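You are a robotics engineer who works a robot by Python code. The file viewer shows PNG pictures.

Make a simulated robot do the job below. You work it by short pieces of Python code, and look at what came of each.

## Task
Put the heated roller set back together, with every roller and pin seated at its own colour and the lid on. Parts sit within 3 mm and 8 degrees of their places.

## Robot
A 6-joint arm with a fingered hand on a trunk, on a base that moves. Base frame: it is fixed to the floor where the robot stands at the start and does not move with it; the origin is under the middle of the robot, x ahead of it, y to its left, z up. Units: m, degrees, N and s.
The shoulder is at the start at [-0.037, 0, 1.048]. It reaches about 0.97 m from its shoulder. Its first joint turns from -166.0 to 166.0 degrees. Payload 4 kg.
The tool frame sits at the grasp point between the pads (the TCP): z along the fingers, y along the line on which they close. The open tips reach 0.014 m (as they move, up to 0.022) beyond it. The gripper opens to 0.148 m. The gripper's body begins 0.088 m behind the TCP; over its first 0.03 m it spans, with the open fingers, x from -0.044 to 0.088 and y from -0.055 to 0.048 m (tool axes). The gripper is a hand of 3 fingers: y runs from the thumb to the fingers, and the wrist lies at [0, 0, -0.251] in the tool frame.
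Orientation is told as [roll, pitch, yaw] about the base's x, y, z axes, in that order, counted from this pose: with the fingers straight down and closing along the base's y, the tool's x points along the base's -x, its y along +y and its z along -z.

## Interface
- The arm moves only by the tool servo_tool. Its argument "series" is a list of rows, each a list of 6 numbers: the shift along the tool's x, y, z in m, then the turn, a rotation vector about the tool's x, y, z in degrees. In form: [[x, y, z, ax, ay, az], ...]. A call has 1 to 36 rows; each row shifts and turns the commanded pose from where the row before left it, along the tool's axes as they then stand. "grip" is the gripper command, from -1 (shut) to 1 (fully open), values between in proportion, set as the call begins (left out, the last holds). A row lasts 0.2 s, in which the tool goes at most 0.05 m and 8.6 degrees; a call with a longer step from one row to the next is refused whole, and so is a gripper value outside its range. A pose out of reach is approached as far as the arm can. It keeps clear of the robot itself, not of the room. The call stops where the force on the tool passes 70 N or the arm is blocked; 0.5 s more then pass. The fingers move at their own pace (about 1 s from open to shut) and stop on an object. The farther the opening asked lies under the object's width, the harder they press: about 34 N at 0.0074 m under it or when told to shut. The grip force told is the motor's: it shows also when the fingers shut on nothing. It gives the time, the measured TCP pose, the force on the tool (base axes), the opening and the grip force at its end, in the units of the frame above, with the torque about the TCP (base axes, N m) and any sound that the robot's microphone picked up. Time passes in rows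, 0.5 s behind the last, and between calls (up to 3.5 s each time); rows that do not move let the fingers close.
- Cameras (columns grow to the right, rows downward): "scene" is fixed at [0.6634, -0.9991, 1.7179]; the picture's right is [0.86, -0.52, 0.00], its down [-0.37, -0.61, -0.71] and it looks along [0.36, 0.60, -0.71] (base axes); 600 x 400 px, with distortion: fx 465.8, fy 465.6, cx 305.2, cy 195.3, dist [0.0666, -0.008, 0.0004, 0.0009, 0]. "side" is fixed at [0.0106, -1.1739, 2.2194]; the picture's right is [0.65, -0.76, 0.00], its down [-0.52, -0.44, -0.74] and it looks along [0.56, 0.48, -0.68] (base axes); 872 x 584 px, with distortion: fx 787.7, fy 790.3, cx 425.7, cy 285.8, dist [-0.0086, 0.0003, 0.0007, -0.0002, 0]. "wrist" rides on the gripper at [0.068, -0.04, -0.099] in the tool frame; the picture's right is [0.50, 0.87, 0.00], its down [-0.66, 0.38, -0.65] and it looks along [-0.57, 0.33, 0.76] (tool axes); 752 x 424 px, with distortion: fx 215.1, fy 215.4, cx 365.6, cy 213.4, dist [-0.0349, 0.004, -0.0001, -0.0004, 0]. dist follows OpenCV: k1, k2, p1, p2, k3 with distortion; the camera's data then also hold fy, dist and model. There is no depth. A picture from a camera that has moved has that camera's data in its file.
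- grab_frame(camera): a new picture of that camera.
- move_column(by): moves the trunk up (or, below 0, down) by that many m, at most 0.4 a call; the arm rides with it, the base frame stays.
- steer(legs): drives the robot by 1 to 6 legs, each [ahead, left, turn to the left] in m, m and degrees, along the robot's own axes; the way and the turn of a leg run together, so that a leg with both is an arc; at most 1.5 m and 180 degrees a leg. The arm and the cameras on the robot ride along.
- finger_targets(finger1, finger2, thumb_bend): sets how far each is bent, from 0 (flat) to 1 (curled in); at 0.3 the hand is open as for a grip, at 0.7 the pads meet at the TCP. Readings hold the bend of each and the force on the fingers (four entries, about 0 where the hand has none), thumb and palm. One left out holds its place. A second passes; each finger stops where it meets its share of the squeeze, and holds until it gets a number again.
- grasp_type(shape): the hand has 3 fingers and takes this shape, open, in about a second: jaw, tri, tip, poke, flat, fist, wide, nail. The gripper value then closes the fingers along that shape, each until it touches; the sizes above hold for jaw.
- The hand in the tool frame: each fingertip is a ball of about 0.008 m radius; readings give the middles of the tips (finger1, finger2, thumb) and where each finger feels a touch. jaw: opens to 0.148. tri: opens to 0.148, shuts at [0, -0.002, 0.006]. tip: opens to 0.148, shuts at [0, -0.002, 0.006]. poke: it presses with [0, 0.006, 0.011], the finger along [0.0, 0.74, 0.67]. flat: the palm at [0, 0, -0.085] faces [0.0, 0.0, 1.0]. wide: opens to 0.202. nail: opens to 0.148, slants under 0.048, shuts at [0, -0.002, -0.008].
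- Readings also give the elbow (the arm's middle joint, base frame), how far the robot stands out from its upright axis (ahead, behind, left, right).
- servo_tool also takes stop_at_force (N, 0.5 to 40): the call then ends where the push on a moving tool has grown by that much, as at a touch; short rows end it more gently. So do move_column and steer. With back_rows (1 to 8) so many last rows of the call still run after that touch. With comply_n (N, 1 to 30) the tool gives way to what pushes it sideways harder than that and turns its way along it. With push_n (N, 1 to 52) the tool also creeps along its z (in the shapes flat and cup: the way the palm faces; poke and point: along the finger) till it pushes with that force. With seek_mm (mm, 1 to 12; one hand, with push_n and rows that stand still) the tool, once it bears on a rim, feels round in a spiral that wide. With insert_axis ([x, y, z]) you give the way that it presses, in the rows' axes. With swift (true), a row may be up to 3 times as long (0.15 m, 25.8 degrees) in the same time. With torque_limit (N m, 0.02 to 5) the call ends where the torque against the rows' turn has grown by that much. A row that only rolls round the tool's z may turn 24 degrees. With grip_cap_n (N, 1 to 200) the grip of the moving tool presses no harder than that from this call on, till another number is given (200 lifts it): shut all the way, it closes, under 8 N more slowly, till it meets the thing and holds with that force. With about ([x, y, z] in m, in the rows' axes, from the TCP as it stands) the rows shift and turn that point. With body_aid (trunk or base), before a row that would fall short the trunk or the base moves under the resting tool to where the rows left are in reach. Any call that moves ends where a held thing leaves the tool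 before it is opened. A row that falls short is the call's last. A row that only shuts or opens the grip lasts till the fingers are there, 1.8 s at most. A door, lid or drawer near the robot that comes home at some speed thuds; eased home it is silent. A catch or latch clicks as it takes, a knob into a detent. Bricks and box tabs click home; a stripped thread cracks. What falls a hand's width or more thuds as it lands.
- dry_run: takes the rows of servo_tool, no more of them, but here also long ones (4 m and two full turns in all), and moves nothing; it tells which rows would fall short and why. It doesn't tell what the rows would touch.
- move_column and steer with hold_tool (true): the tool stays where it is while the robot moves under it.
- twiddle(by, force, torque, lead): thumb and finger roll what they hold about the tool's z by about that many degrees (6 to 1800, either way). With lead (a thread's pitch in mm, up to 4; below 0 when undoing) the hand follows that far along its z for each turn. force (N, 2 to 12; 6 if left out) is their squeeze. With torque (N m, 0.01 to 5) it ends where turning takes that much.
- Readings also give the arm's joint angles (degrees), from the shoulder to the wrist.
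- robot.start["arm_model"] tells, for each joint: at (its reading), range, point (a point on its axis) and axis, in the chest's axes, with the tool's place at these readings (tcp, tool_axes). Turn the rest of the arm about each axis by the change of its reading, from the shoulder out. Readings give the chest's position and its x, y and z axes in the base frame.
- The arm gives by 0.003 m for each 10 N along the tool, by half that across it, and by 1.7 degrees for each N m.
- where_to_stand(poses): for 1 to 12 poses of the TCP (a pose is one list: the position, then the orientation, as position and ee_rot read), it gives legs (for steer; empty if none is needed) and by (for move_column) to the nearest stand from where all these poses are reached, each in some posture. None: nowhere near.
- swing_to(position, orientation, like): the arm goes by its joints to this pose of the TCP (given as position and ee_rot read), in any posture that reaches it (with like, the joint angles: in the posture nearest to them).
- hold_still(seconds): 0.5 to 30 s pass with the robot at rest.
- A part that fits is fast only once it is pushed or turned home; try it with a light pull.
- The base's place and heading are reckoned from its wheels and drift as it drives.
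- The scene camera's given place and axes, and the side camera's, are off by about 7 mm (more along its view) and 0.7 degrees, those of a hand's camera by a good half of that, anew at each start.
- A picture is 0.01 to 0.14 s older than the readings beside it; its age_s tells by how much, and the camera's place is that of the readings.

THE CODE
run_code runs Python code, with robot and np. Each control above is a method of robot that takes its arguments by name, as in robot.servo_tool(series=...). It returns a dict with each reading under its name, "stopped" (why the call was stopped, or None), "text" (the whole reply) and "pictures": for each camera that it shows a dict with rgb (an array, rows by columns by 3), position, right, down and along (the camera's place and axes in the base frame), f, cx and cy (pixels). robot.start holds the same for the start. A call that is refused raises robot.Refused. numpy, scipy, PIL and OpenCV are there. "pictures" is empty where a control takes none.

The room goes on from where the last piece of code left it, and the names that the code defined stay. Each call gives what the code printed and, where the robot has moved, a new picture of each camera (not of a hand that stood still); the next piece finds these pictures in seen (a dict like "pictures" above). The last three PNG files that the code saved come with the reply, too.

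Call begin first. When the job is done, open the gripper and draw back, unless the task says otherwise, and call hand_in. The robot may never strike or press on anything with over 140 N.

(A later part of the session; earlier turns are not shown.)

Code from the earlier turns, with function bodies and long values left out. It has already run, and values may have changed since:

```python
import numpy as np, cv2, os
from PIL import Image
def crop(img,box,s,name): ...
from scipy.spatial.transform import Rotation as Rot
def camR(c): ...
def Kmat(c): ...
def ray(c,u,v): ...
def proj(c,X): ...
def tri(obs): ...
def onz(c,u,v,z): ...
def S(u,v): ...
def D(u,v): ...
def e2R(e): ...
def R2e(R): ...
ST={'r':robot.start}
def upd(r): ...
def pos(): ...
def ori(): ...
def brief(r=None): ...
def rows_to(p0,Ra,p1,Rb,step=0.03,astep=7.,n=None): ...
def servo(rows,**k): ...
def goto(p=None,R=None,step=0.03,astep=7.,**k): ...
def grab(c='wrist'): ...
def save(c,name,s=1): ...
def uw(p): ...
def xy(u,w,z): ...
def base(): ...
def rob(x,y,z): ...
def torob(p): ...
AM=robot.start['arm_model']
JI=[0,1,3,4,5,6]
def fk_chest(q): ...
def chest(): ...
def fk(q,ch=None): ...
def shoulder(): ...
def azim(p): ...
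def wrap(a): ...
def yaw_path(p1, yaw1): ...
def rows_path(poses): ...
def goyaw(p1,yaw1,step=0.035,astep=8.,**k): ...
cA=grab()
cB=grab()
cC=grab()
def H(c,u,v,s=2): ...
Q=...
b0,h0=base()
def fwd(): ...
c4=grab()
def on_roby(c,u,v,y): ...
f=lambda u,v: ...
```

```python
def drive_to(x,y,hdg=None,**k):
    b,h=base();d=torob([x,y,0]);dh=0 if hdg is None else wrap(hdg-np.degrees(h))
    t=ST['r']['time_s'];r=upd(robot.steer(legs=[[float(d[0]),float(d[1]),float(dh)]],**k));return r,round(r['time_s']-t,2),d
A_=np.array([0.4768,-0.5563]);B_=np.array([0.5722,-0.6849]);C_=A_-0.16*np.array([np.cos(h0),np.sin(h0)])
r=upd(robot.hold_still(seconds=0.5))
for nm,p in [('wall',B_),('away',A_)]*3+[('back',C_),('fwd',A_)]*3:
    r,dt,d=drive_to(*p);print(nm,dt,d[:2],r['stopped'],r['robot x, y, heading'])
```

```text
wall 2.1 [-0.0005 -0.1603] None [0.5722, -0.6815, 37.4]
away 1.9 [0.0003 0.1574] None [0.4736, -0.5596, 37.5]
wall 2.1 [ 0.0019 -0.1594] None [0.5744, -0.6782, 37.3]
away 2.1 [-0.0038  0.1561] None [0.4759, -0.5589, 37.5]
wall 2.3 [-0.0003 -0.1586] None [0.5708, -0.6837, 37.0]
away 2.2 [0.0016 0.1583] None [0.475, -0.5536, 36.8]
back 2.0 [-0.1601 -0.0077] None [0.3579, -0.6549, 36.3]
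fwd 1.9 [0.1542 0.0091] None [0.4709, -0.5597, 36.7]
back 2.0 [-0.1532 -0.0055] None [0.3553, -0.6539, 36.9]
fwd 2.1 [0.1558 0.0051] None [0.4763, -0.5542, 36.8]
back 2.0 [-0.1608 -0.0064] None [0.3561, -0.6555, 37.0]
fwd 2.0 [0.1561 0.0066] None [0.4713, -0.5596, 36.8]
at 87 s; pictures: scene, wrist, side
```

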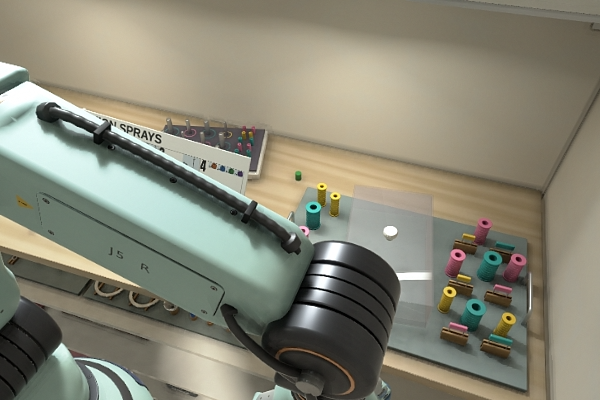

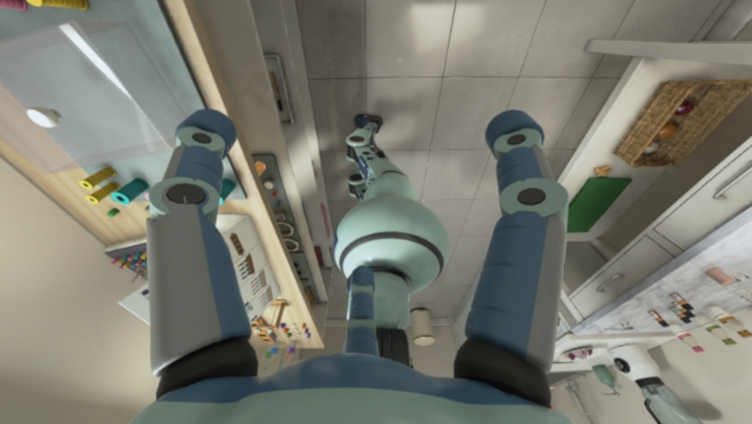

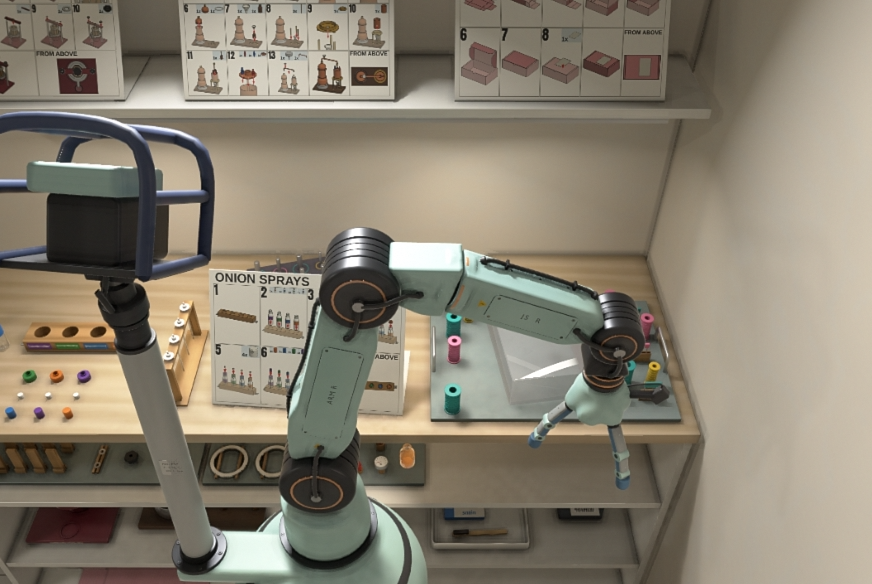

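```python
# counter frame W: (u right, w deep, z).  LOC = (theta, origin) of W in the odometry frame
a_=tri(Q['trayFL'])[0];b_=tri(Q['trayFR'])[0]
th=np.arctan2(*(b_-a_)[[1,0]])
def mkloc(th,pt_odo,pt_w):
    R=Rot.from_euler('z',th).as_matrix();t=np.array(pt_odo)-R@np.array(pt_w);t[2]=0;return {'R':R,'t':t}
LOC=mkloc(th,a_,[0.915,0.33,0]);LOC0=dict(LOC)
def toW(p): return (np.array(p)-LOC['t'])@LOC['R']
def frW(p): return np.array(p,float)@LOC['R'].T+LOC['t']
def thW(): return np.degrees(np.arctan2(LOC['R'][1,0],LOC['R'][0,0]))
WP={}
for k,o in Q.items():
    if len(o)>1: WP[k]=toW(tri(o)[0]);print(k,WP[k])
WP['signTL']=toW(onz(*H(cC,1378,381),1.1125));print(WP['signTL'],'foot',toW(onz(*H(cA,893,333),0.852)),'rib',toW(onz(*H(cB,1183,366),0.852)))
print('robot',toW(base()[0]),ST['r']['robot x, y, heading'][2]-thW())
r=goyaw(rob(0.25,-0.35,1.17),250)
r=goyaw(rob(0.36,-0.33,1.10),8);brief()
cD=grab();save(cD,'a.png',2)
```

```text
trayFL [0.915 0.33  0.86 ]
trayFR [1.4526 0.33   0.854 ]
trayBL [0.9128 0.6914 0.8663]
cntFR [1.4878 0.2972 0.8438]
cntBR [1.4962 0.8882 0.8464]
t2 [0.9607 0.3585 0.9224]
p1 [0.967  0.5001 0.9206]
t1 [0.968  0.5773 0.9201]
y2 [1.0059 0.6296 0.9212]
p2 [1.3458 0.655  0.921 ]
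p3 [1.2991 0.5443 0.921 ]
y4 [1.4037 0.4249 0.9196]
knob [1.1544 0.5266 0.9618]
signTR [0.863  0.4934 1.1125]
signBR [0.8505 0.3453 0.8538]
baseFR [0.7778 0.695  0.854 ]
baseBR [0.7328 0.8734 0.8708]
green [0.8774 0.7272 0.8679]
[0.4441 0.5224 1.1125] foot [0.865  0.5351 0.852 ] rib [0.7759 0.5348 0.852 ]
robot [0.7362 0.0059 0.    ] 87.51706537141496
t 94.7 p [0.9583, -0.6058, 1.099] e [0.4, 0.2, 8.2] F [0.9, -0.2, -0.3] T [0.03, 0.0, -0.02] gap 0.1481 gf 0.0 stop None 
   q [43.3, 20.0, 0.0, 99.1, 3.5, 58.4, -106.4] elb [0.6518, -0.5655, 1.4977] base [0.4715, -0.5595, 36.8] trunk [-0.317, 0.0]
at 95 s; pictures: scene, wrist, side, a.png
```

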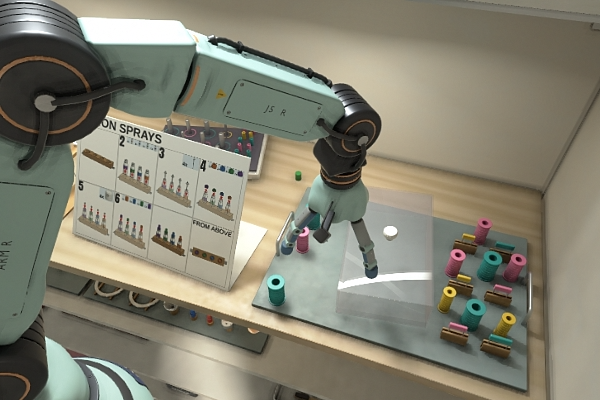

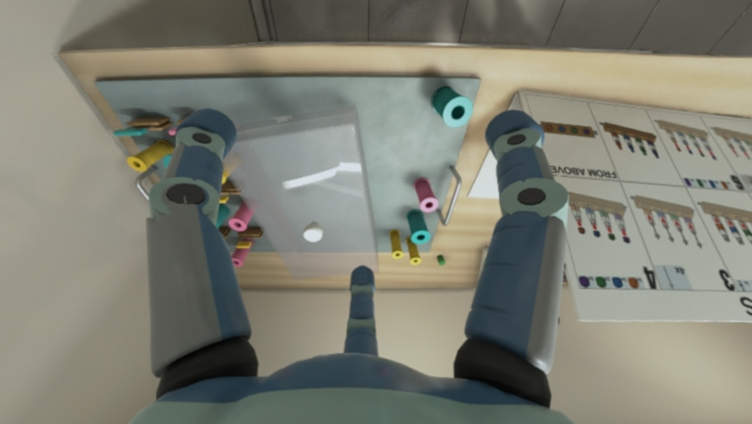

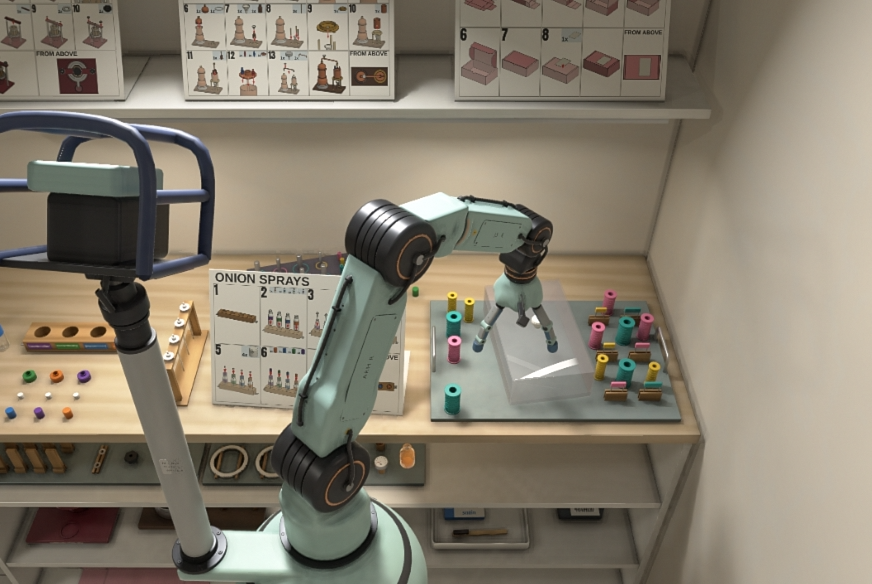

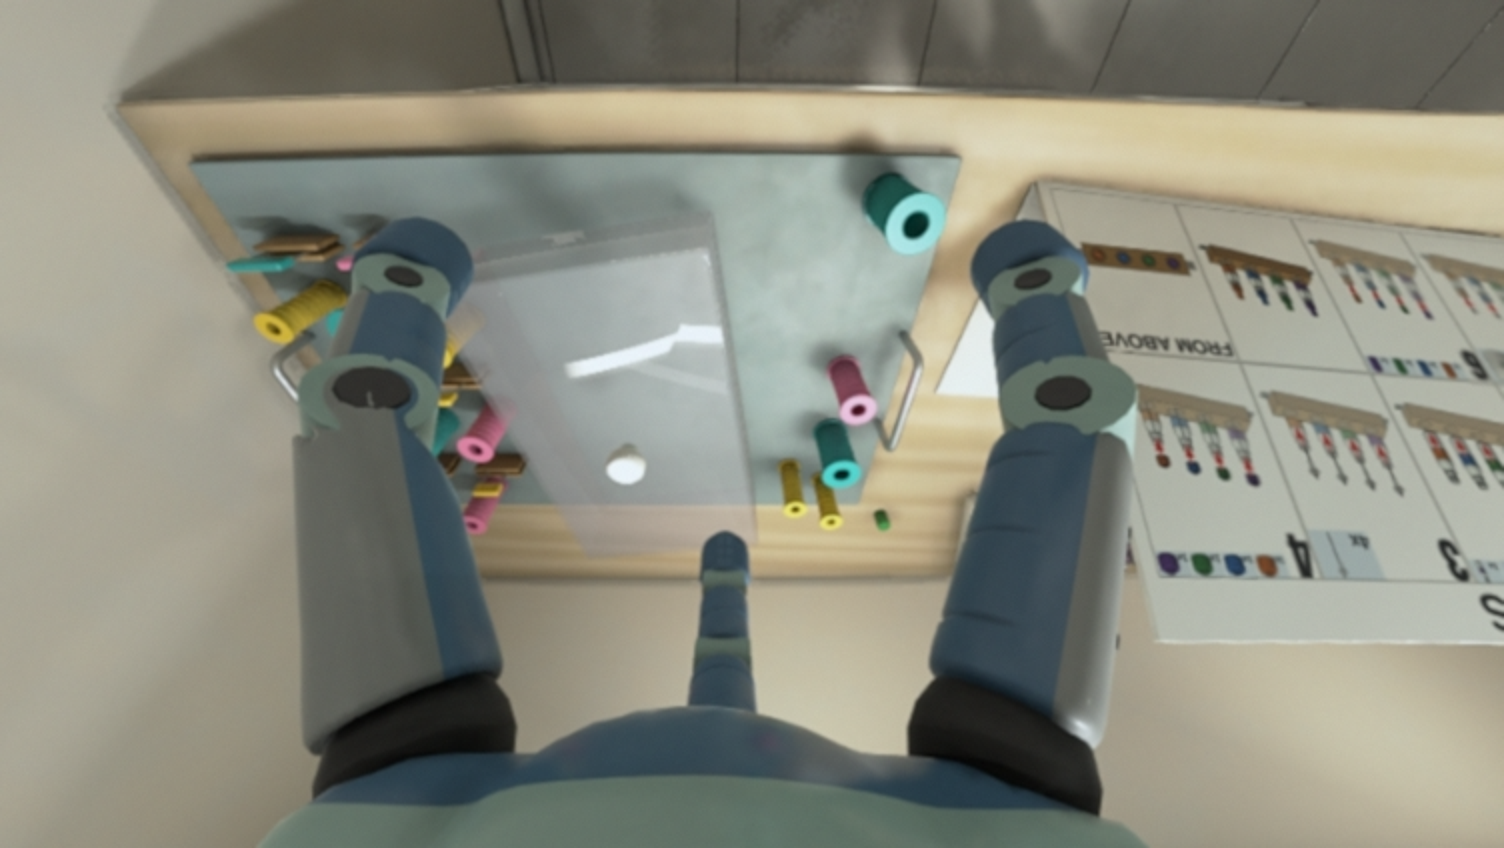

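```python
from scipy.optimize import least_squares
def fit_loc(obs):
    # obs: list of (cam,u,v,Wpoint)
    def res(x):
        L={'R':Rot.from_euler('z',x[2]).as_matrix(),'t':np.array([x[0],x[1],0])}
        return np.concatenate([proj(c,np.array(X)@L['R'].T+L['t'])[0]-[u,v] for c,u,v,X in obs])
    s=least_squares(res,[LOC['t'][0],LOC['t'][1],np.radians(thW())],loss='soft_l1')
    return {'R':Rot.from_euler('z',s.x[2]).as_matrix(),'t':np.array([s.x[0],s.x[1],0])},s.fun
o=[(*H(cD,u,v),WP[k]) for k,u,v in [('t2',915,225),('p1',858,409),('t1',842,474),('y2',795,509),('p3',476,450),('p2',476,524),('y4',274,328),('trayFL',960,157),('trayFR',192,160)]]
LOC,e=fit_loc(o);print(e.round(1));print('robot',toW(base()[0]),ST['r']['robot x, y, heading'][2]-thW())
WP['y1']=toW(onz(*H(cD,831,522),0.921));print(WP['y1'])
print('edge',[toW(onz(*H(cD,u,v),0.85)) for u,v in [(300,97),(800,92),(1400,110)]])
# --- IK and clearance model
def ik(p,R,q0=None,ch=None):
    q=np.array(q0 if q0 is not None else ST['r']['joint angles'],float)
    lo=np.array([AM['range'][i][0] for i in JI]);hi=np.array([AM['range'][i][1] for i in JI])
    cp,cR=ch or chest()
    for it in range(60):
        pp,RR,ps=fk(q,(cp,cR));e=np.r_[p-pp,0.3*Rot.from_matrix(R@RR.T).as_rotvec()]
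        if np.linalg.norm(e)<1e-5: break
        J=np.zeros((6,6))
        for j,i in enumerate(JI):
            q2=q.copy();q2[i]+=0.01;p2,R2,_=fk(q2,(cp,cR));J[:,j]=np.r_[p2-pp,0.3*Rot.from_matrix(R2@RR.T).as_rotvec()]/0.01
        dq=np.linalg.solve(J.T@J+1e-9*np.eye(6),J.T@e);dq*=min(1,15/np.abs(dq).max())
        q[JI]+=dq;q[3]=max(q[3],2);q[6]=wrap(q[6])
    return q,float(np.linalg.norm(e))
def body_spheres(q,open_r=0.082,ch=None):
    p,R,ps=fk(q,ch);S_=[]
    for t in np.linspace(0,1,6): S_.append((ps[1]+(ps[3]-ps[1])*t,0.065,'upper'))
    for t in np.linspace(0.1,1,12): S_.append((ps[3]+(ps[5]-ps[3])*t,0.052,'fore'))
    for z in (-0.21,-0.17): S_.append((p+R@[0,0,z],0.045,'wrist'))
    S_.append((p+R@[0,0,-0.115],0.058,'palm'))
    S_.append((p+R@[0.072,-0.042,-0.105],0.03,'cam'));S_.append((p+R@[0.05,-0.03,-0.13],0.025,'cam'))
    for a in (30,150,270):
        d=np.array([np.cos(np.radians(a)),np.sin(np.radians(a)),0])
        S_.append((p+R@(d*open_r+[0,0,0.004]),0.011,'tip'));S_.append((p+R@(d*(0.035+open_r*0.45)+[0,0,-0.04]),0.015,'finger'))
    return S_
def seg_d(p,a,b):
    t=np.clip((p-a)@(b-a)/((b-a)@(b-a)),0,1);return np.linalg.norm(p-a-t*(b-a))
def tri_d(p,a,b,c):
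    n=np.cross(b-a,c-a);n/=np.linalg.norm(n);h=(p-a)@n;x=p-h*n
    if all(np.cross(e1-e0,x-e0)@n>=0 for e0,e1 in((a,b),(b,c),(c,a))): return abs(h)
    return min(seg_d(p,a,b),seg_d(p,b,c),seg_d(p,c,a))
sTR=np.array([0.865,0.497,1.114]);sTL=np.array([0.44,0.526,1.114]);sBR=np.array([0.853,0.345,0.85]);sBL=np.array([0.428,0.375,0.85])
def box_d(p,lo,hi): return np.linalg.norm(np.maximum(0,np.maximum(np.array(lo)-p,p-np.array(hi))))
def env_d(x):
    return {'sign':min(tri_d(x,sTR,sTL,sBL),tri_d(x,sTR,sBL,sBR),box_d(x,[0.5,0.45,0.85],[0.79,0.55,1.0])),'shelf':box_d(x,[-1,0.655,1.375],[1.6,1,1.8]),'back':0.885-x[1],'right':1.49-x[0]}
def clear(p,R,q0=None,open_r=0.082):
    q,e=ik(p,R,q0);best=(9,'','')
    for c,r_,n in body_spheres(q,open_r):
        for k,d in env_d(toW(c)).items():
            if d-r_<best[0]: best=(round(float(d-r_),3),n,k)
    return best,q,e
def RW(yaw,lean=0,az=90):
    # yaw counted in W; lean: fingers point toward azimuth az (W) by lean degrees
    a=np.radians(az);ax=np.array([np.sin(a),-np.cos(a),0])
    return LOC['R']@Rot.from_rotvec(ax*np.radians(lean)).as_matrix()@e2R([0,0,yaw])
def yawW(R=None):
    R=LOC['R'].T@(ori() if R is None else R)
    z=R[:,2];rv=np.cross(z,[0,0,-1]);s=np.linalg.norm(rv)
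    Rl=Rot.from_rotvec(rv/s*np.arcsin(min(1,s))).as_matrix() if s>1e-9 else np.eye(3)
    return R2e(Rl@R)[2],Rot.from_matrix(Rl.T).as_rotvec()
def plan(pW,yaw,lean=0,az=90,step=0.035,astep=8.,start=None):
    p1=frW(pW);p0=pos();y0,l0=yawW()
    a=np.radians(az);l1=np.array([np.sin(a),-np.cos(a),0])*np.radians(lean)
    q6=ST['r']['joint angles'][6];daz=wrap(azim(p1)-azim(p0));dy=wrap(yaw-y0);q=q6-dy+daz
    if q>170: dy+=360
    elif q<-170: dy-=360
    n=int(max(1,np.ceil(np.linalg.norm(p1-p0)/step),np.ceil(np.hypot(dy,np.degrees(np.linalg.norm(l1-l0)))/astep)))
    return [(p0+(p1-p0)*i/n,LOC['R']@Rot.from_rotvec(l0+(l1-l0)*i/n).as_matrix()@e2R([0,0,y0+dy*i/n])) for i in range(n+1)]
def open_radius(): return float(np.mean([np.hypot(*t[:2]) for t in ST['r']['fingertips']]))
def check(poses,open_r=None):
    open_r=open_r or open_radius();q=np.array(ST['r']['joint angles'],float);best=(9,);me=0;q6=[]
    idx=sorted(set(list(range(0,len(poses),2))+[len(poses)-1]))
    for i in idx:
        b,q,e=clear(*poses[i],q,open_r);best=min(best,b);me=max(me,e);q6.append(q[6])
    jump=len(q6)>1 and (np.abs(np.diff(q6)).max()>180 or np.abs(q6).max()>171)
    return best,me,q,jump
def mv(pW,yaw,lean=0,az=90,step=0.035,astep=8.,margin=0.012,quiet=True,open_r=None,**k):
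    poses=plan(pW,yaw,lean,az,step,astep);best,me,q,jump=check(poses,open_r)
    if best[0]<margin or me>0.001 or jump: raise RuntimeError(f'unsafe {best} ikerr {me:.4f} jump {jump} q {q}')
    r=servo(rows_path(poses),**k)
    if not quiet or r['stopped']: print('clear',best,'W',toW(pos()),'stop',r['stopped'])
    return r
def shot():
    c=dict(grab());c['tp']=pos();c['tR']=ori();c['q']=ST['r']['joint angles'];return c
CAL=[]
for pW,yaw,lean,az in [((1.05,0.42,1.04),60,0,90),((1.05,0.50,1.02),60,0,90),((1.10,0.50,1.03),120,0,90),((1.08,0.50,1.05),60,20,90),((1.04,0.47,1.03),0,0,90),((1.02,0.48,1.03),-60,0,90),((1.03,0.52,1.04),-120,0,90),((1.08,0.50,1.10),-90,-15,60),((1.12,0.45,1.06),-30,15,0),((1.18,0.45,1.04),20,0,90),((1.2,0.42,1.08),60,15,45),((1.06,0.45,1.12),100,-15,0)]:
    try:
        mv(pW,yaw,lean,az);CAL.append(shot());print(pW,toW(pos()),ST['r']['joint angles'])
    except RuntimeError as ex: print(pW,ex)
def sheet(ims,name,cols=3,s=1.0):
    ims=[np.array(Image.fromarray(i).resize((int(i.shape[1]*s),int(i.shape[0]*s)),Image.BICUBIC)) for i in ims]
    h=max(i.shape[0] for i in ims);w=max(i.shape[1] for i in ims);rows=(len(ims)+cols-1)//cols
    o=np.zeros((h*rows,w*cols,3),np.uint8)
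    for n,i in enumerate(ims): o[n//cols*h:n//cols*h+i.shape[0],n%cols*w:n%cols*w+i.shape[1]]=i
    Image.fromarray(o).save(name)
sheet([c['rgb'] for c in CAL],'a.png',3,0.8)
```

```text
[-0.7  0.8  0.2 -0.9 -0.5 -1.3  0.2 -0.6  0.  -1.5 -1.5 -0.8  0.4 -0.9  0.1  0.   1.3  1. ]
robot [0.737  0.0065 0.    ] 88.92287106875757
[0.9655 0.6541 0.921 ]
edge [array([1.3554, 0.2954, 0.85  ]), array([1.0273, 0.2963, 0.85  ]), array([0.6108, 0.2949, 0.85  ])]
(1.05, 0.42, 1.04) [1.0478 0.4155 1.0394] [36.6, 27.3, 0.0, 97.5, 3.0, 51.9, -99.5]
(1.05, 0.5, 1.02) [1.0522 0.5006 1.0202] [31.7, 38.6, 0.0, 80.3, 2.4, 57.9, -93.7]
(1.1, 0.5, 1.03) [1.1002 0.5037 1.0305] [35.5, 42.5, 0.0, 71.4, 2.6, 62.9, -157.6]
(1.08, 0.5, 1.05) [1.0811 0.4992 1.0512] [39.8, 30.2, 0.0, 93.6, 24.4, 40.1, -117.3]
(1.04, 0.47, 1.03) [1.04  0.47  1.031] [32.4, 33.2, 0.0, 88.4, 2.6, 55.3, -34.7]
(1.02, 0.48, 1.03) [1.0196 0.4787 1.028 ] [30.0, 32.9, 0.0, 89.3, 2.0, 54.6, 27.7]
(1.03, 0.52, 1.04) [1.0295 0.5198 1.0398] [29.1, 37.9, 0.0, 77.7, 2.2, 61.2, 89.0]
(1.08, 0.5, 1.1) [1.0793 0.4991 1.1004] [33.8, 49.3, 0.0, 47.6, 0.9, 94.3, 54.7]
(1.12, 0.45, 1.06) [1.1211 0.4523 1.0611] [35.0, 31.0, 0.0, 88.4, -13.0, 49.4, 1.9]
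(1.18, 0.45, 1.04) [1.1804 0.4505 1.0382] [44.3, 44.4, 0.0, 67.0, 3.0, 66.1, -66.7]
(1.2, 0.42, 1.08) [1.198  0.4185 1.0811] [48.1, 30.8, 0.0, 86.1, 4.9, 45.7, -111.3]
(1.06, 0.45, 1.12) [1.0609 0.4502 1.1193] [40.9, 34.2, 0.0, 72.8, 13.9, 80.6, -145.6]
at 116 s; pictures: scene, wrist, side, a.png
```

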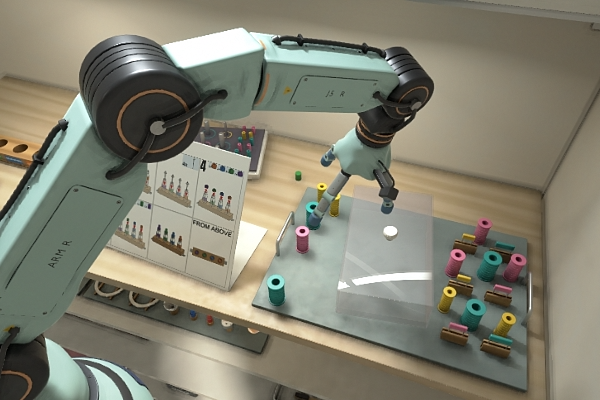

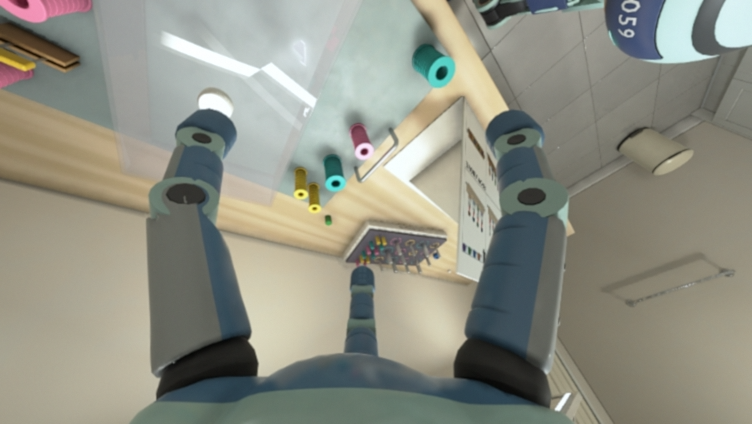

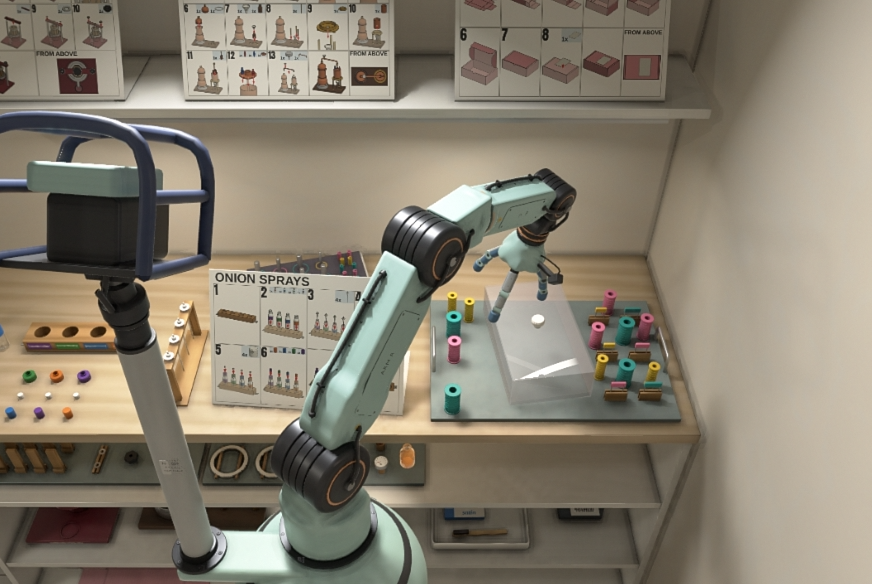

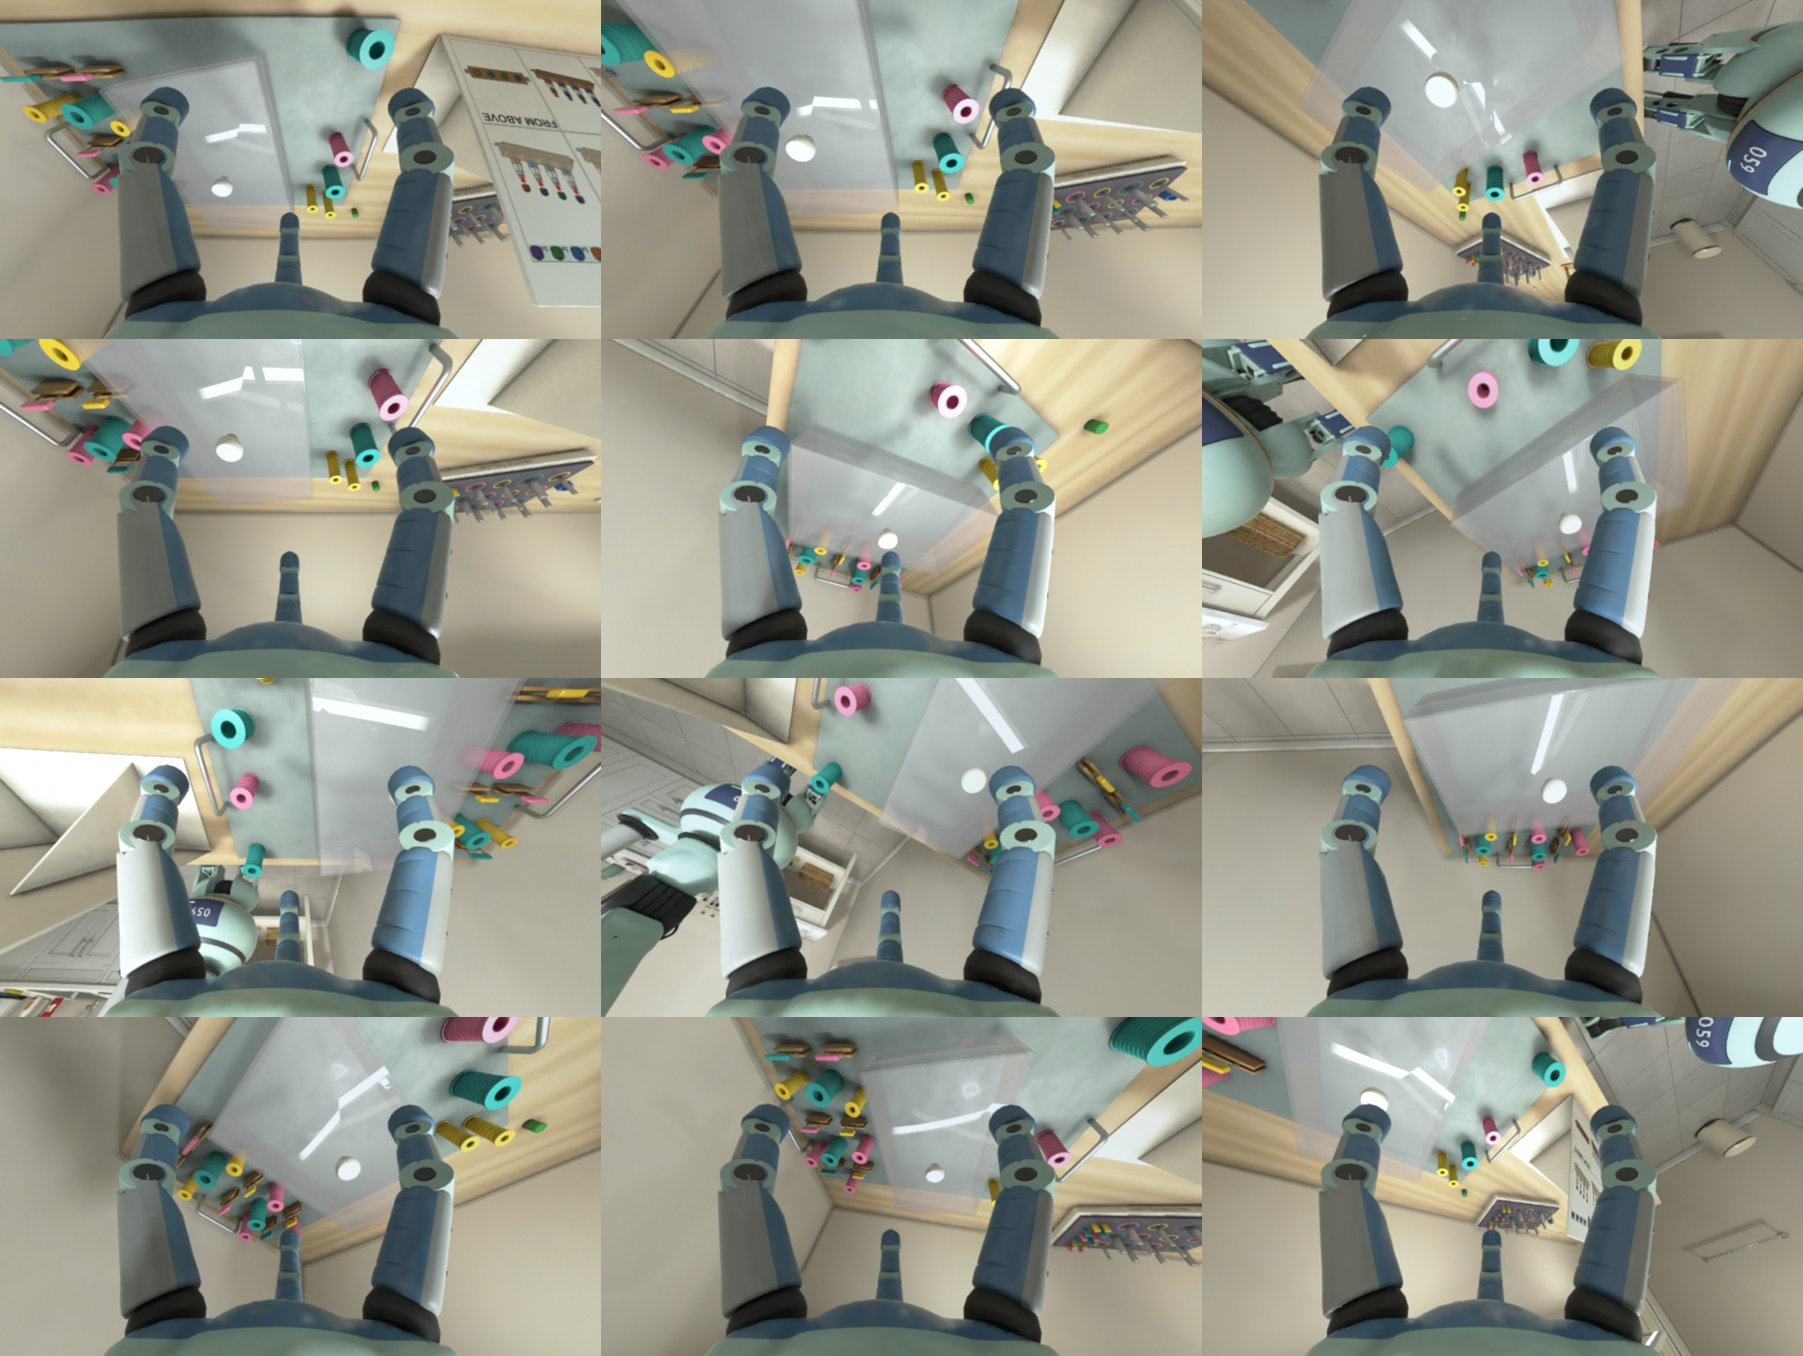

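```python
Ms=[];
for c in CAL:
    Rm=c['tR'].T@camR(c).T;tm=c['tR'].T@(c['position']-c['tp']);Ms.append((Rm,tm));print(tm,Rot.from_matrix(Rm).as_rotvec(degrees=True))
def rect(c,Xc,half=0.03,res=0.00025,ex=None,ey=None):
    ex=LOC['R'][:,0] if ex is None else ex;ey=LOC['R'][:,1] if ey is None else ey
    hx,hy=(half,half) if np.isscalar(half) else half
    nx=int(round(hx/res));ny=int(round(hy/res))
    gx,gy=np.meshgrid(np.arange(-nx,nx+1)*res,np.arange(ny,-ny-1,-1)*res)
    X=np.array(Xc)+gx[...,None]*ex+gy[...,None]*ey
    uv=fproj(c,X.reshape(-1,3)).reshape(*gx.shape,2).astype(np.float32)
    return cv2.remap(c['rgb'],uv[...,0],uv[...,1],cv2.INTER_CUBIC,borderMode=cv2.BORDER_CONSTANT)
def fproj(c,X):
    Y=(np.atleast_2d(X)-c['position'])@camR(c).T
    z=np.maximum(Y[:,2],1e-3);x=Y[:,0]/z;y=Y[:,1]/z;r2=np.minimum(x*x+y*y,9);k1,k2,p1,p2,k3=c['dist']
    d=1+k1*r2+k2*r2*r2+k3*r2**3
    return np.stack([c['f']*(x*d+2*p1*x*y+p2*(r2+2*x*x))+c['cx'],c['fy']*(y*d+p1*(r2+2*y*y)+2*p2*x*y)+c['cy']],1)
for k,uv in [('y3',(662,330)),('t4',(590,309)),('t3',(598,440)),('p4',(550,452))]:
    o_,d_=ray(*H(cB,*uv));p_=o_+d_*(0.921-o_[2])/d_[2];WP[k]=(p_-LOC0['t'])@LOC0['R'];print(k,WP[k])
names=['t2','p1','t1','y2','y1','p2','p3','t3','p4','y3','t4','y4']
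ims=[]
for c in CAL:
    for k in names: ims.append(rect(c,frW([*WP[k][:2],0.921]),0.03,0.0005))
sheet(ims,'a.png',12,1)
```

```text
[ 0.0671 -0.0394 -0.0997] [-37.0963 -21.2774  57.3857]
[ 0.0678 -0.0385 -0.0979] [-37.1396 -21.4296  57.1757]
[ 0.0691 -0.0401 -0.0978] [-36.9739 -21.1839  57.3833]
[ 0.0685 -0.0407 -0.0991] [-37.0013 -21.2389  57.3269]
[ 0.0688 -0.0398 -0.0962] [-37.0683 -21.2926  57.1984]
[ 0.0695 -0.0408 -0.0986] [-37.0724 -21.5369  57.2416]
[ 0.0674 -0.0395 -0.0987] [-36.9718 -21.2129  57.3754]
[ 0.0688 -0.0396 -0.0985] [-36.89   -21.3128  57.3099]
[ 0.0687 -0.0402 -0.0996] [-37.1077 -21.5016  57.1523]
[ 0.0686 -0.0397 -0.0987] [-37.0226 -21.4358  57.3915]
[ 0.0704 -0.0406 -0.0991] [-36.9521 -21.3549  57.3783]
[ 0.069  -0.0392 -0.0984] [-37.0458 -21.2767  57.3225]
y3 [1.293  0.4474 0.921 ]
t4 [1.3437 0.4288 0.921 ]
t3 [1.3675 0.5589 0.921 ]
p4 [1.4174 0.5733 0.921 ]
at 116 s; pictures: a.png
```

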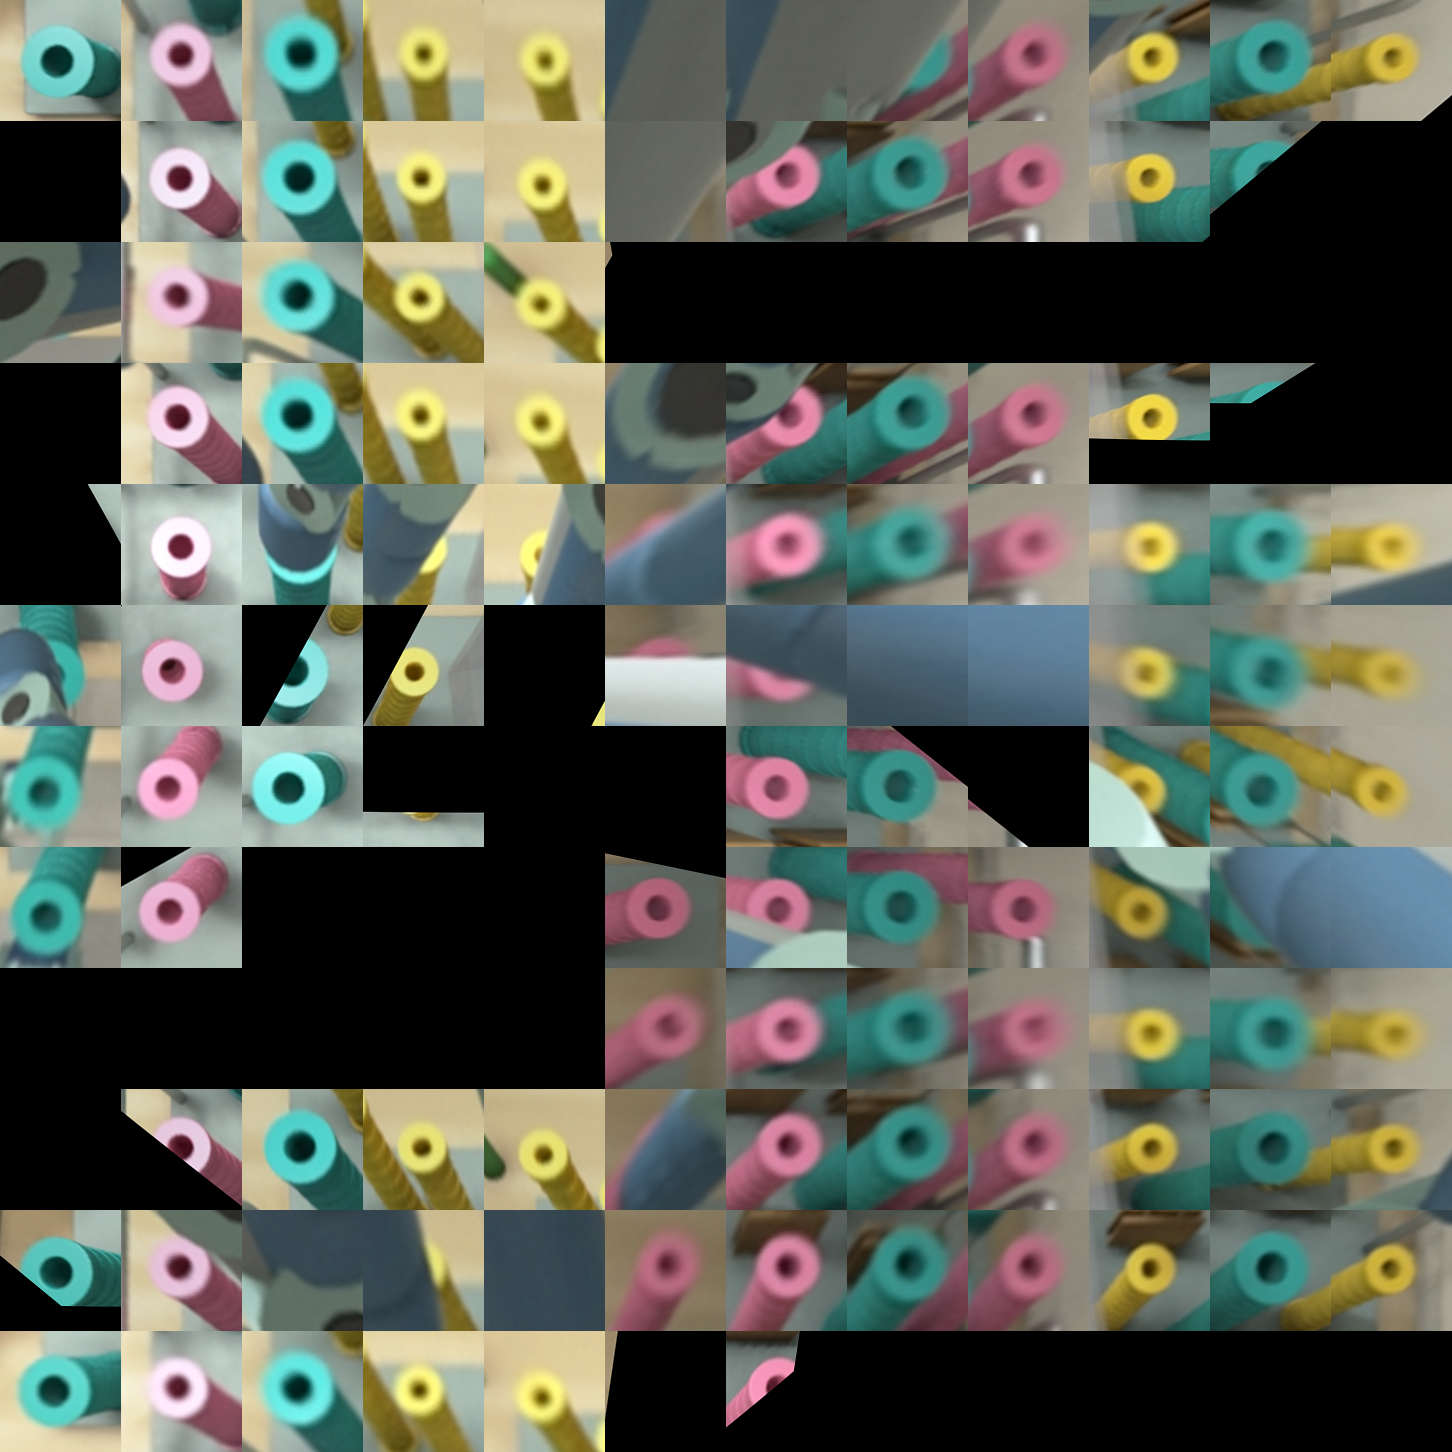

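```python
from scipy.ndimage import map_coordinates,gaussian_filter
RAD={'t':(0.018,0.0075),'p':(0.015,0.006),'y':(0.012,0.0045)}
def fit_top(c,X,col,res=0.00025,search=0.005,ex=None,ey=None,dbg=False):
    ex=LOC['R'][:,0] if ex is None else ex;ey=LOC['R'][:,1] if ey is None else ey
    R_,r_=RAD[col];half=R_+search+0.006
    im=rect(c,X,half,res,ex,ey).astype(np.float32);n=im.shape[0]//2
    if (im.sum(2)==0).mean()>0.35: return None
    g=np.stack([gaussian_filter(im[...,i],1.5) for i in range(3)],-1)
    # coarse: dark hole inside a bright ring
    yy,xx=np.mgrid[-n:n+1,-n:n+1]*res;rr=np.hypot(xx,yy)
    ker=((rr>r_*1.25)&(rr<R_*0.9)).astype(np.float32);ker/=ker.sum();k2=(rr<r_*0.85).astype(np.float32);ker-=k2/k2.sum()
    sc_=cv2.filter2D(g.sum(2),-1,ker,borderType=cv2.BORDER_REPLICATE);sc_[rr>search]=-1e9
    iy,ix=np.unravel_index(sc_.argmax(),sc_.shape);cx,cy=float(ix),float(iy)
    ang=np.linspace(0,2*np.pi,60,endpoint=False)
    for it in range(3):
        E=[]
        for j,rad in enumerate((r_,R_)):
            rs=(rad+np.linspace(-0.0022,0.0022,45))/res
            px=cx+np.outer(np.cos(ang),rs);py=cy+np.outer(np.sin(ang),rs)
            pr=np.stack([map_coordinates(g[...,i],[py,px],order=1) for i in range(3)],-1)
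            gr=np.linalg.norm(np.gradient(pr,axis=1),axis=2)
            for a in range(60):
                m=gr[a].argmax()
                if 2<m<42 and pr[a].sum(1).min()>5:
                    w=np.maximum(gr[a]-0.75*gr[a,m],0);rm=(w*rs).sum()/w.sum()
                    E.append((cx+np.cos(ang[a])*rm,cy+np.sin(ang[a])*rm,j,gr[a,m]))
        E=np.array(E)
        if len(E)<40 or (E[:,2]==0).sum()<15 or (E[:,2]==1).sum()<15: return None
        w=np.sqrt(np.minimum(E[:,3]/np.median(E[:,3]),1))
        f=lambda x:w*(np.hypot(E[:,0]-x[0],E[:,1]-x[1])-np.where(E[:,2]==0,x[2],x[3]))
        s=least_squares(f,[cx,cy,r_/res,R_/res],loss='cauchy',f_scale=1.2);cx,cy=s.x[:2]
    inl=(np.abs(s.fun)<1.5).sum()
    Xn=np.array(X)+(cx-n)*res*ex-(cy-n)*res*ey
    return {'X':Xn,'uv':fproj(c,Xn)[0],'r':s.x[2]*res,'R':s.x[3]*res,'inl':int(inl),'score':float(sc_.max())}
OBS=[]
for i,c in enumerate(CAL):
    for k in names:
        X=frW([*WP[k][:2],0.921]);d=np.linalg.norm(X-c['position'])
        f=fit_top(c,X,k[0])
        if f and f['inl']>=88 and abs(f['R']-RAD[k[0]][0])<0.001 and d<0.40:
            OBS.append((i,k,f['uv'],d));print(i,k,round(d,3),(toW(f['X'])-WP[k])[:2]*1000,round(f['r']*1000,2),round(f['R']*1000,2),f['inl'])
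print(len(OBS))
```

```text
0 t2 0.236 [-1.6183 -0.4725] 8.03 18.09 120
0 p1 0.284 [-0.2263  2.7656] 6.06 15.31 116
0 t1 0.334 [-0.6669  3.4989] 7.33 18.46 104
0 y2 0.367 [0.1027 3.4341] 3.74 12.21 97
0 y1 0.393 [ 0.3401 -0.0423] 3.83 12.25 94
0 y3 0.346 [1.7077 1.5275] 4.5 12.28 99
0 t4 0.378 [1.9243 1.8397] 7.81 18.37 109
1 p1 0.228 [-0.8608  1.4779] 6.26 15.03 120
1 t1 0.264 [-1.6168  1.9544] 7.63 18.26 114
1 y2 0.289 [-1.0909  1.7218] 4.07 12.1 116
1 y1 0.316 [-0.9176 -1.7075] 4.02 12.22 111
1 p3 0.339 [0.834  2.9734] 6.25 15.63 95
1 y3 0.313 [0.2673 1.6899] 4.76 12.22 105
2 p1 0.292 [-2.0801  3.1484] 5.9 15.04 106
2 t1 0.31 [-2.4988  3.2305] 7.34 17.88 110
2 y2 0.312 [-1.9871  2.4542] 3.99 12.18 108
2 y1 0.348 [-1.6319 -0.9078] 3.75 12.19 91
3 p1 0.252 [-1.7606  3.113 ] 6.31 15.19 118
3 t1 0.294 [-2.3959  4.1311] 7.59 18.3 113
3 y2 0.318 [-1.361   4.0381] 4.15 12.23 112
3 y1 0.349 [-1.7535  0.6367] 4.14 12.1 97
3 t3 0.385 [2.7532 5.3895] 7.85 18.55 90
3 y3 0.293 [1.4962 2.5014] 4.76 12.29 92
4 p1 0.218 [-0.2604 -1.2199] 6.24 14.97 120
4 y3 0.383 [ 0.6656 -1.4252] 4.49 12.49 109
5 p1 0.207 [-4.5159 -2.8466] 6.31 15.03 120
5 y2 0.24 [-4.5397 -3.1169] 4.72 12.1 104
6 t2 0.331 [-8.073  -3.3502] 7.6 17.97 93
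6 p1 0.246 [-6.7025 -1.0276] 6.14 15.06 120
6 t1 0.227 [-7.0476 -0.8519] 7.94 17.96 120
6 p3 0.351 [-4.7803 -0.8115] 6.37 15.42 109
7 t2 0.362 [-7.1568 -4.9351] 7.59 18.13 91
7 p1 0.292 [-5.8997 -2.0939] 6.21 15.06 120
7 p3 0.365 [-3.9633 -1.1836] 6.35 15.52 100
7 y3 0.385 [-3.9956 -2.66  ] 4.57 12.55 108
8 p3 0.366 [ 1.0778 -0.9503] 6.0 15.66 98
8 y3 0.349 [ 1.112  -2.8758] 4.4 12.68 88
9 t1 0.329 [-1.2114  1.1494] 7.77 18.03 118
9 y2 0.346 [-0.7666  0.8699] 4.45 12.17 113
9 y1 0.379 [-0.4646 -2.5894] 4.38 12.24 111
9 p3 0.315 [1.613  2.1208] 5.77 15.55 114
9 t3 0.363 [2.8366 3.2924] 7.43 18.52 103
9 y3 0.277 [1.2797 0.4661] 4.47 12.36 111
9 t4 0.306 [1.8394 0.5815] 7.83 18.08 112
9 y4 0.35 [1.0495 0.3981] 4.54 12.14 111
10 t2 0.328 [-2.1104 -1.1283] 8.07 18.09 96
10 p1 0.369 [-1.0356  1.6216] 6.05 15.1 106
10 p3 0.35 [0.8522 2.1768] 5.7 15.42 109
10 t3 0.387 [1.5767 3.1511] 7.29 18.34 96
10 y3 0.295 [0.5167 0.9233] 4.39 12.22 103
10 t4 0.311 [0.7945 1.1336] 7.81 18.07 111
10 y4 0.345 [-0.4644  0.6796] 4.54 12.19 109
11 t2 0.331 [-3.2217  0.0785] 7.7 17.81 116
11 p1 0.345 [-1.8735  1.9774] 5.78 14.89 109
11 t1 0.377 [-2.4168  1.5403] 7.13 17.96 99
11 y2 0.391 [-2.1384  0.5818] 3.84 12.01 101
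56
at 116 s; pictures: none, as the robot has not moved
```

```python
RAD={'t':(0.018,0.008),'p':(0.015,0.00625),'y':(0.012,0.00475)}
def corr(c,m,e=None):
    Rc=camR(c).T  # columns: cam axes
    p=c['position']+Rc@m[3:6];Rn=Rc@Rot.from_rotvec(m[:3]).as_matrix()
    if e is not None: p=p+e[3:6];Rn=Rot.from_rotvec(e[:3]).as_matrix()@Rn
    d=dict(c);d['position']=p;d['right'],d['down'],d['along']=Rn.T;return d
ks=sorted(set(o[1] for o in OBS))
def BA(sp,sr,verbose=True):
    nv=len(CAL)
    def res(x):
        m=x[:6];z=x[6];Pp=x[7:7+2*len(ks)].reshape(-1,2);E=x[7+2*len(ks):].reshape(-1,6)
        cs=[corr(c,m,E[i]*np.r_[[sr]*3,[sp]*3]) for i,c in enumerate(CAL)]
        r=[(fproj(cs[i],frW([*Pp[ks.index(k)],z]))[0]-uv)/0.15 for i,k,uv,d in OBS]
        return np.r_[np.concatenate(r),E.ravel(),m[:3]/0.008,m[3:]/0.004]
    x0=np.r_[np.zeros(6),0.921,np.concatenate([WP[k][:2] for k in ks]),np.zeros(6*nv)]
    s=least_squares(res,x0,x_scale='jac',loss='soft_l1');x=s.x
    cov=np.linalg.inv(s.jac.T@s.jac)
    print('sp',sp,'sr',sr,'rms px',0.15*np.sqrt((s.fun[:2*len(OBS)]**2).mean()),'prior rms',np.sqrt((x[7+2*len(ks):]**2).mean()),'rot deg',np.degrees(x[:3]),'t mm',x[3:6]*1000,'z',x[6],'sd',np.sqrt(np.diag(cov))[:7]*1000)
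    return x
x1=BA(1e-6,1e-6);x2=BA(0.0002,0.0005);x3=BA(0.0007,0.002)
```

```text
sp 1e-06 sr 1e-06 rms px 0.5171286376230838 prior rms 0.011892355004488384 rot deg [-0.1681  0.1097 -0.2002] t mm [ 2.8277 -1.3372 -1.4396] z 0.9217329526850937 sd [0.9708 0.5828 0.6608 0.1507 0.3066 0.2638 0.3572]
sp 0.0002 sr 0.0005 rms px 0.07329416223322585 prior rms 1.4747286195427398 rot deg [ 0.0416  0.0721 -0.1829] t mm [ 2.9379  0.5094 -1.925 ] z 0.9230032354733646 sd [0.7787 1.3627 1.2389 0.2789 0.6164 0.5519 0.8863]
sp 0.0007 sr 0.002 rms px 0.039804253314998726 prior rms 0.4935260541325677 rot deg [ 0.0752  0.0387 -0.1307] t mm [ 3.0123  0.2752 -1.1989] z 0.9227337143092899 sd [1.2146 2.5555 2.4805 0.4854 1.3195 1.2429 2.0226]
at 116 s; pictures: none, as the robot has not moved
```

```python
RM=Rot.from_matrix([m[0] for m in Ms]).mean().as_matrix();TM=np.mean([m[1] for m in Ms],0);print(TM,RM)
def blend(c,wt):
    Rc=camR(c).T;u_,_,v_=np.linalg.svd(Rc);Rc=u_@v_
    Rr=c['tR']@RM;pr=c['tp']+c['tR']@TM
    Rn=Rot.from_matrix([Rc,Rr]).mean(weights=[1-wt,wt]).as_matrix()
    d=dict(c);d['position']=(1-wt)*np.array(c['position'])+wt*pr;d['right'],d['down'],d['along']=Rn.T;return d
CAL0=list(CAL)
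for wt in (0.0,0.3,0.5,1.0):
    CAL=[blend(c,wt) for c in CAL0];print(wt);x=BA(0.0004,0.001)
```

```text
[ 0.0686 -0.0398 -0.0985] [[ 0.5007 -0.6546 -0.5664]
 [ 0.8656  0.3784  0.3279]
 [-0.0003 -0.6545  0.7561]]
0.0
sp 0.0004 sr 0.001 rms px 0.05116377128591161 prior rms 0.8181551496700016 rot deg [ 0.063  0.04  -0.155] t mm [ 3.0395  0.5339 -1.6756] z 0.923006208538935 sd [0.9259 1.8362 1.7496 0.3575 0.9271 0.8504 1.387 ]
0.3
sp 0.0004 sr 0.001 rms px 0.04452341896007034 prior rms 0.6494344929015976 rot deg [ 0.0811  0.1047 -0.1825] t mm [ 2.8161  1.1998 -1.7674] z 0.9240338359836534 sd [0.8917 1.7229 1.655  0.339  0.8874 0.8022 1.3389]
0.5
sp 0.0004 sr 0.001 rms px 0.041974022745057786 prior rms 0.6126683969125442 rot deg [ 0.0922  0.1498 -0.2052] t mm [ 2.6779  1.542  -1.7537] z 0.9245972612247448 sd [0.8848 1.6588 1.6107 0.3342 0.8815 0.7953 1.3322]
1.0
sp 0.0004 sr 0.001 rms px 0.04246007810243475 prior rms 0.8449211328905951 rot deg [ 0.1116  0.2523 -0.2614] t mm [ 2.4513  2.1004 -1.5046] z 0.9257807804904148 sd [0.9098 1.6186 1.6075 0.3487 0.9121 0.8138 1.3628]
at 116 s; pictures: none, as the robot has not moved
```

```python
CAL=[blend(c,0.5) for c in CAL0];x=BA(0.0004,0.001);MC=x[:6].copy();ZT=float(x[6])
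for i,k in enumerate(ks): WP[k]=np.array([*x[7+2*i:9+2*i],ZT])
for k in names: WP[k][2]=ZT;print(k,WP[k])
def shot():
    c=dict(grab());c['tp']=pos();c['tR']=ori();c['q']=ST['r']['joint angles'];c['raw']={k:c[k] for k in('position','right','down','along')}
    b=blend(c,0.5);Rt=camR(b).T@RM.T;b['tR']=Rt;b['tp']=b['position']-Rt@TM
    d=corr(b,MC);d['LOC']=dict(LOC);return d
def reloc(c,keys,search=0.012,verbose=True):
    global LOC
    for it in range(2):
        o=[]
        for k in keys:
            X=frW(WP[k]);uv=fproj(c,X)[0]
            if not(5<uv[0]<747 and 5<uv[1]<400) or np.linalg.norm(X-c['position'])>0.5: continue
            f=fit_top(c,X,k[0],search=search if it==0 else 0.004)
            if f and f['inl']>=85 and abs(f['R']-RAD[k[0]][0])<0.001: o.append((c,*f['uv'],WP[k],k))
        if len(o)<2: print('reloc failed',len(o));return None
        LOC,e=fit_loc([x[:4] for x in o])
    if verbose: print('reloc',[x[4] for x in o],'res px',np.abs(e).max().round(2),'robot',toW(base()[0])[:2],round(ST['r']['robot x, y, heading'][2]-thW(),2))
    return o
mv((1.10,0.42,1.06),60);c=shot();reloc(c,names)
print('edge',[toW(onz(c,u,v,0.853)) for u,v in [(200,5)]])
tgt=frW([0.705,0.030,0]);r,dt,d=drive_to(tgt[0],tgt[1],thW()+90);print(dt,d,r['stopped'])
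c=shot();reloc(c,names);save(c,'a.png',2)
```

```text
sp 0.0004 sr 0.001 rms px 0.041974022745057786 prior rms 0.6126683969125442 rot deg [ 0.0922  0.1498 -0.2052] t mm [ 2.6779  1.542  -1.7537] z 0.9245972612247448 sd [0.8848 1.6588 1.6107 0.3342 0.8815 0.7953 1.3322]
t2 [0.9573 0.3567 0.9246]
p1 [0.9641 0.5    0.9246]
t1 [0.9643 0.577  0.9246]
y2 [1.0023 0.6286 0.9246]
y1 [0.9624 0.6493 0.9246]
p2 [1.3458 0.655  0.9246]
p3 [1.2955 0.5462 0.9246]
t3 [1.3642 0.5621 0.9246]
p4 [1.4174 0.5733 0.9246]
y3 [1.2897 0.4487 0.9246]
t4 [1.3405 0.4307 0.9246]
y4 [1.399  0.4268 0.9246]
reloc ['t2', 'p1', 't1', 'y2', 'y1', 'p3', 't4', 'y4'] res px 0.74 robot [0.7379 0.0064] 88.9
edge [array([1.2749, 0.3155, 0.853 ])]
1.3 [0.0229 0.0334 0.    ] None
reloc ['t2', 'p1', 't1', 'y2', 'y1', 'y3', 't4', 'y4'] res px 0.24 robot [0.7038 0.0332] 90.28
at 119 s; pictures: scene, wrist, side, a.png
```

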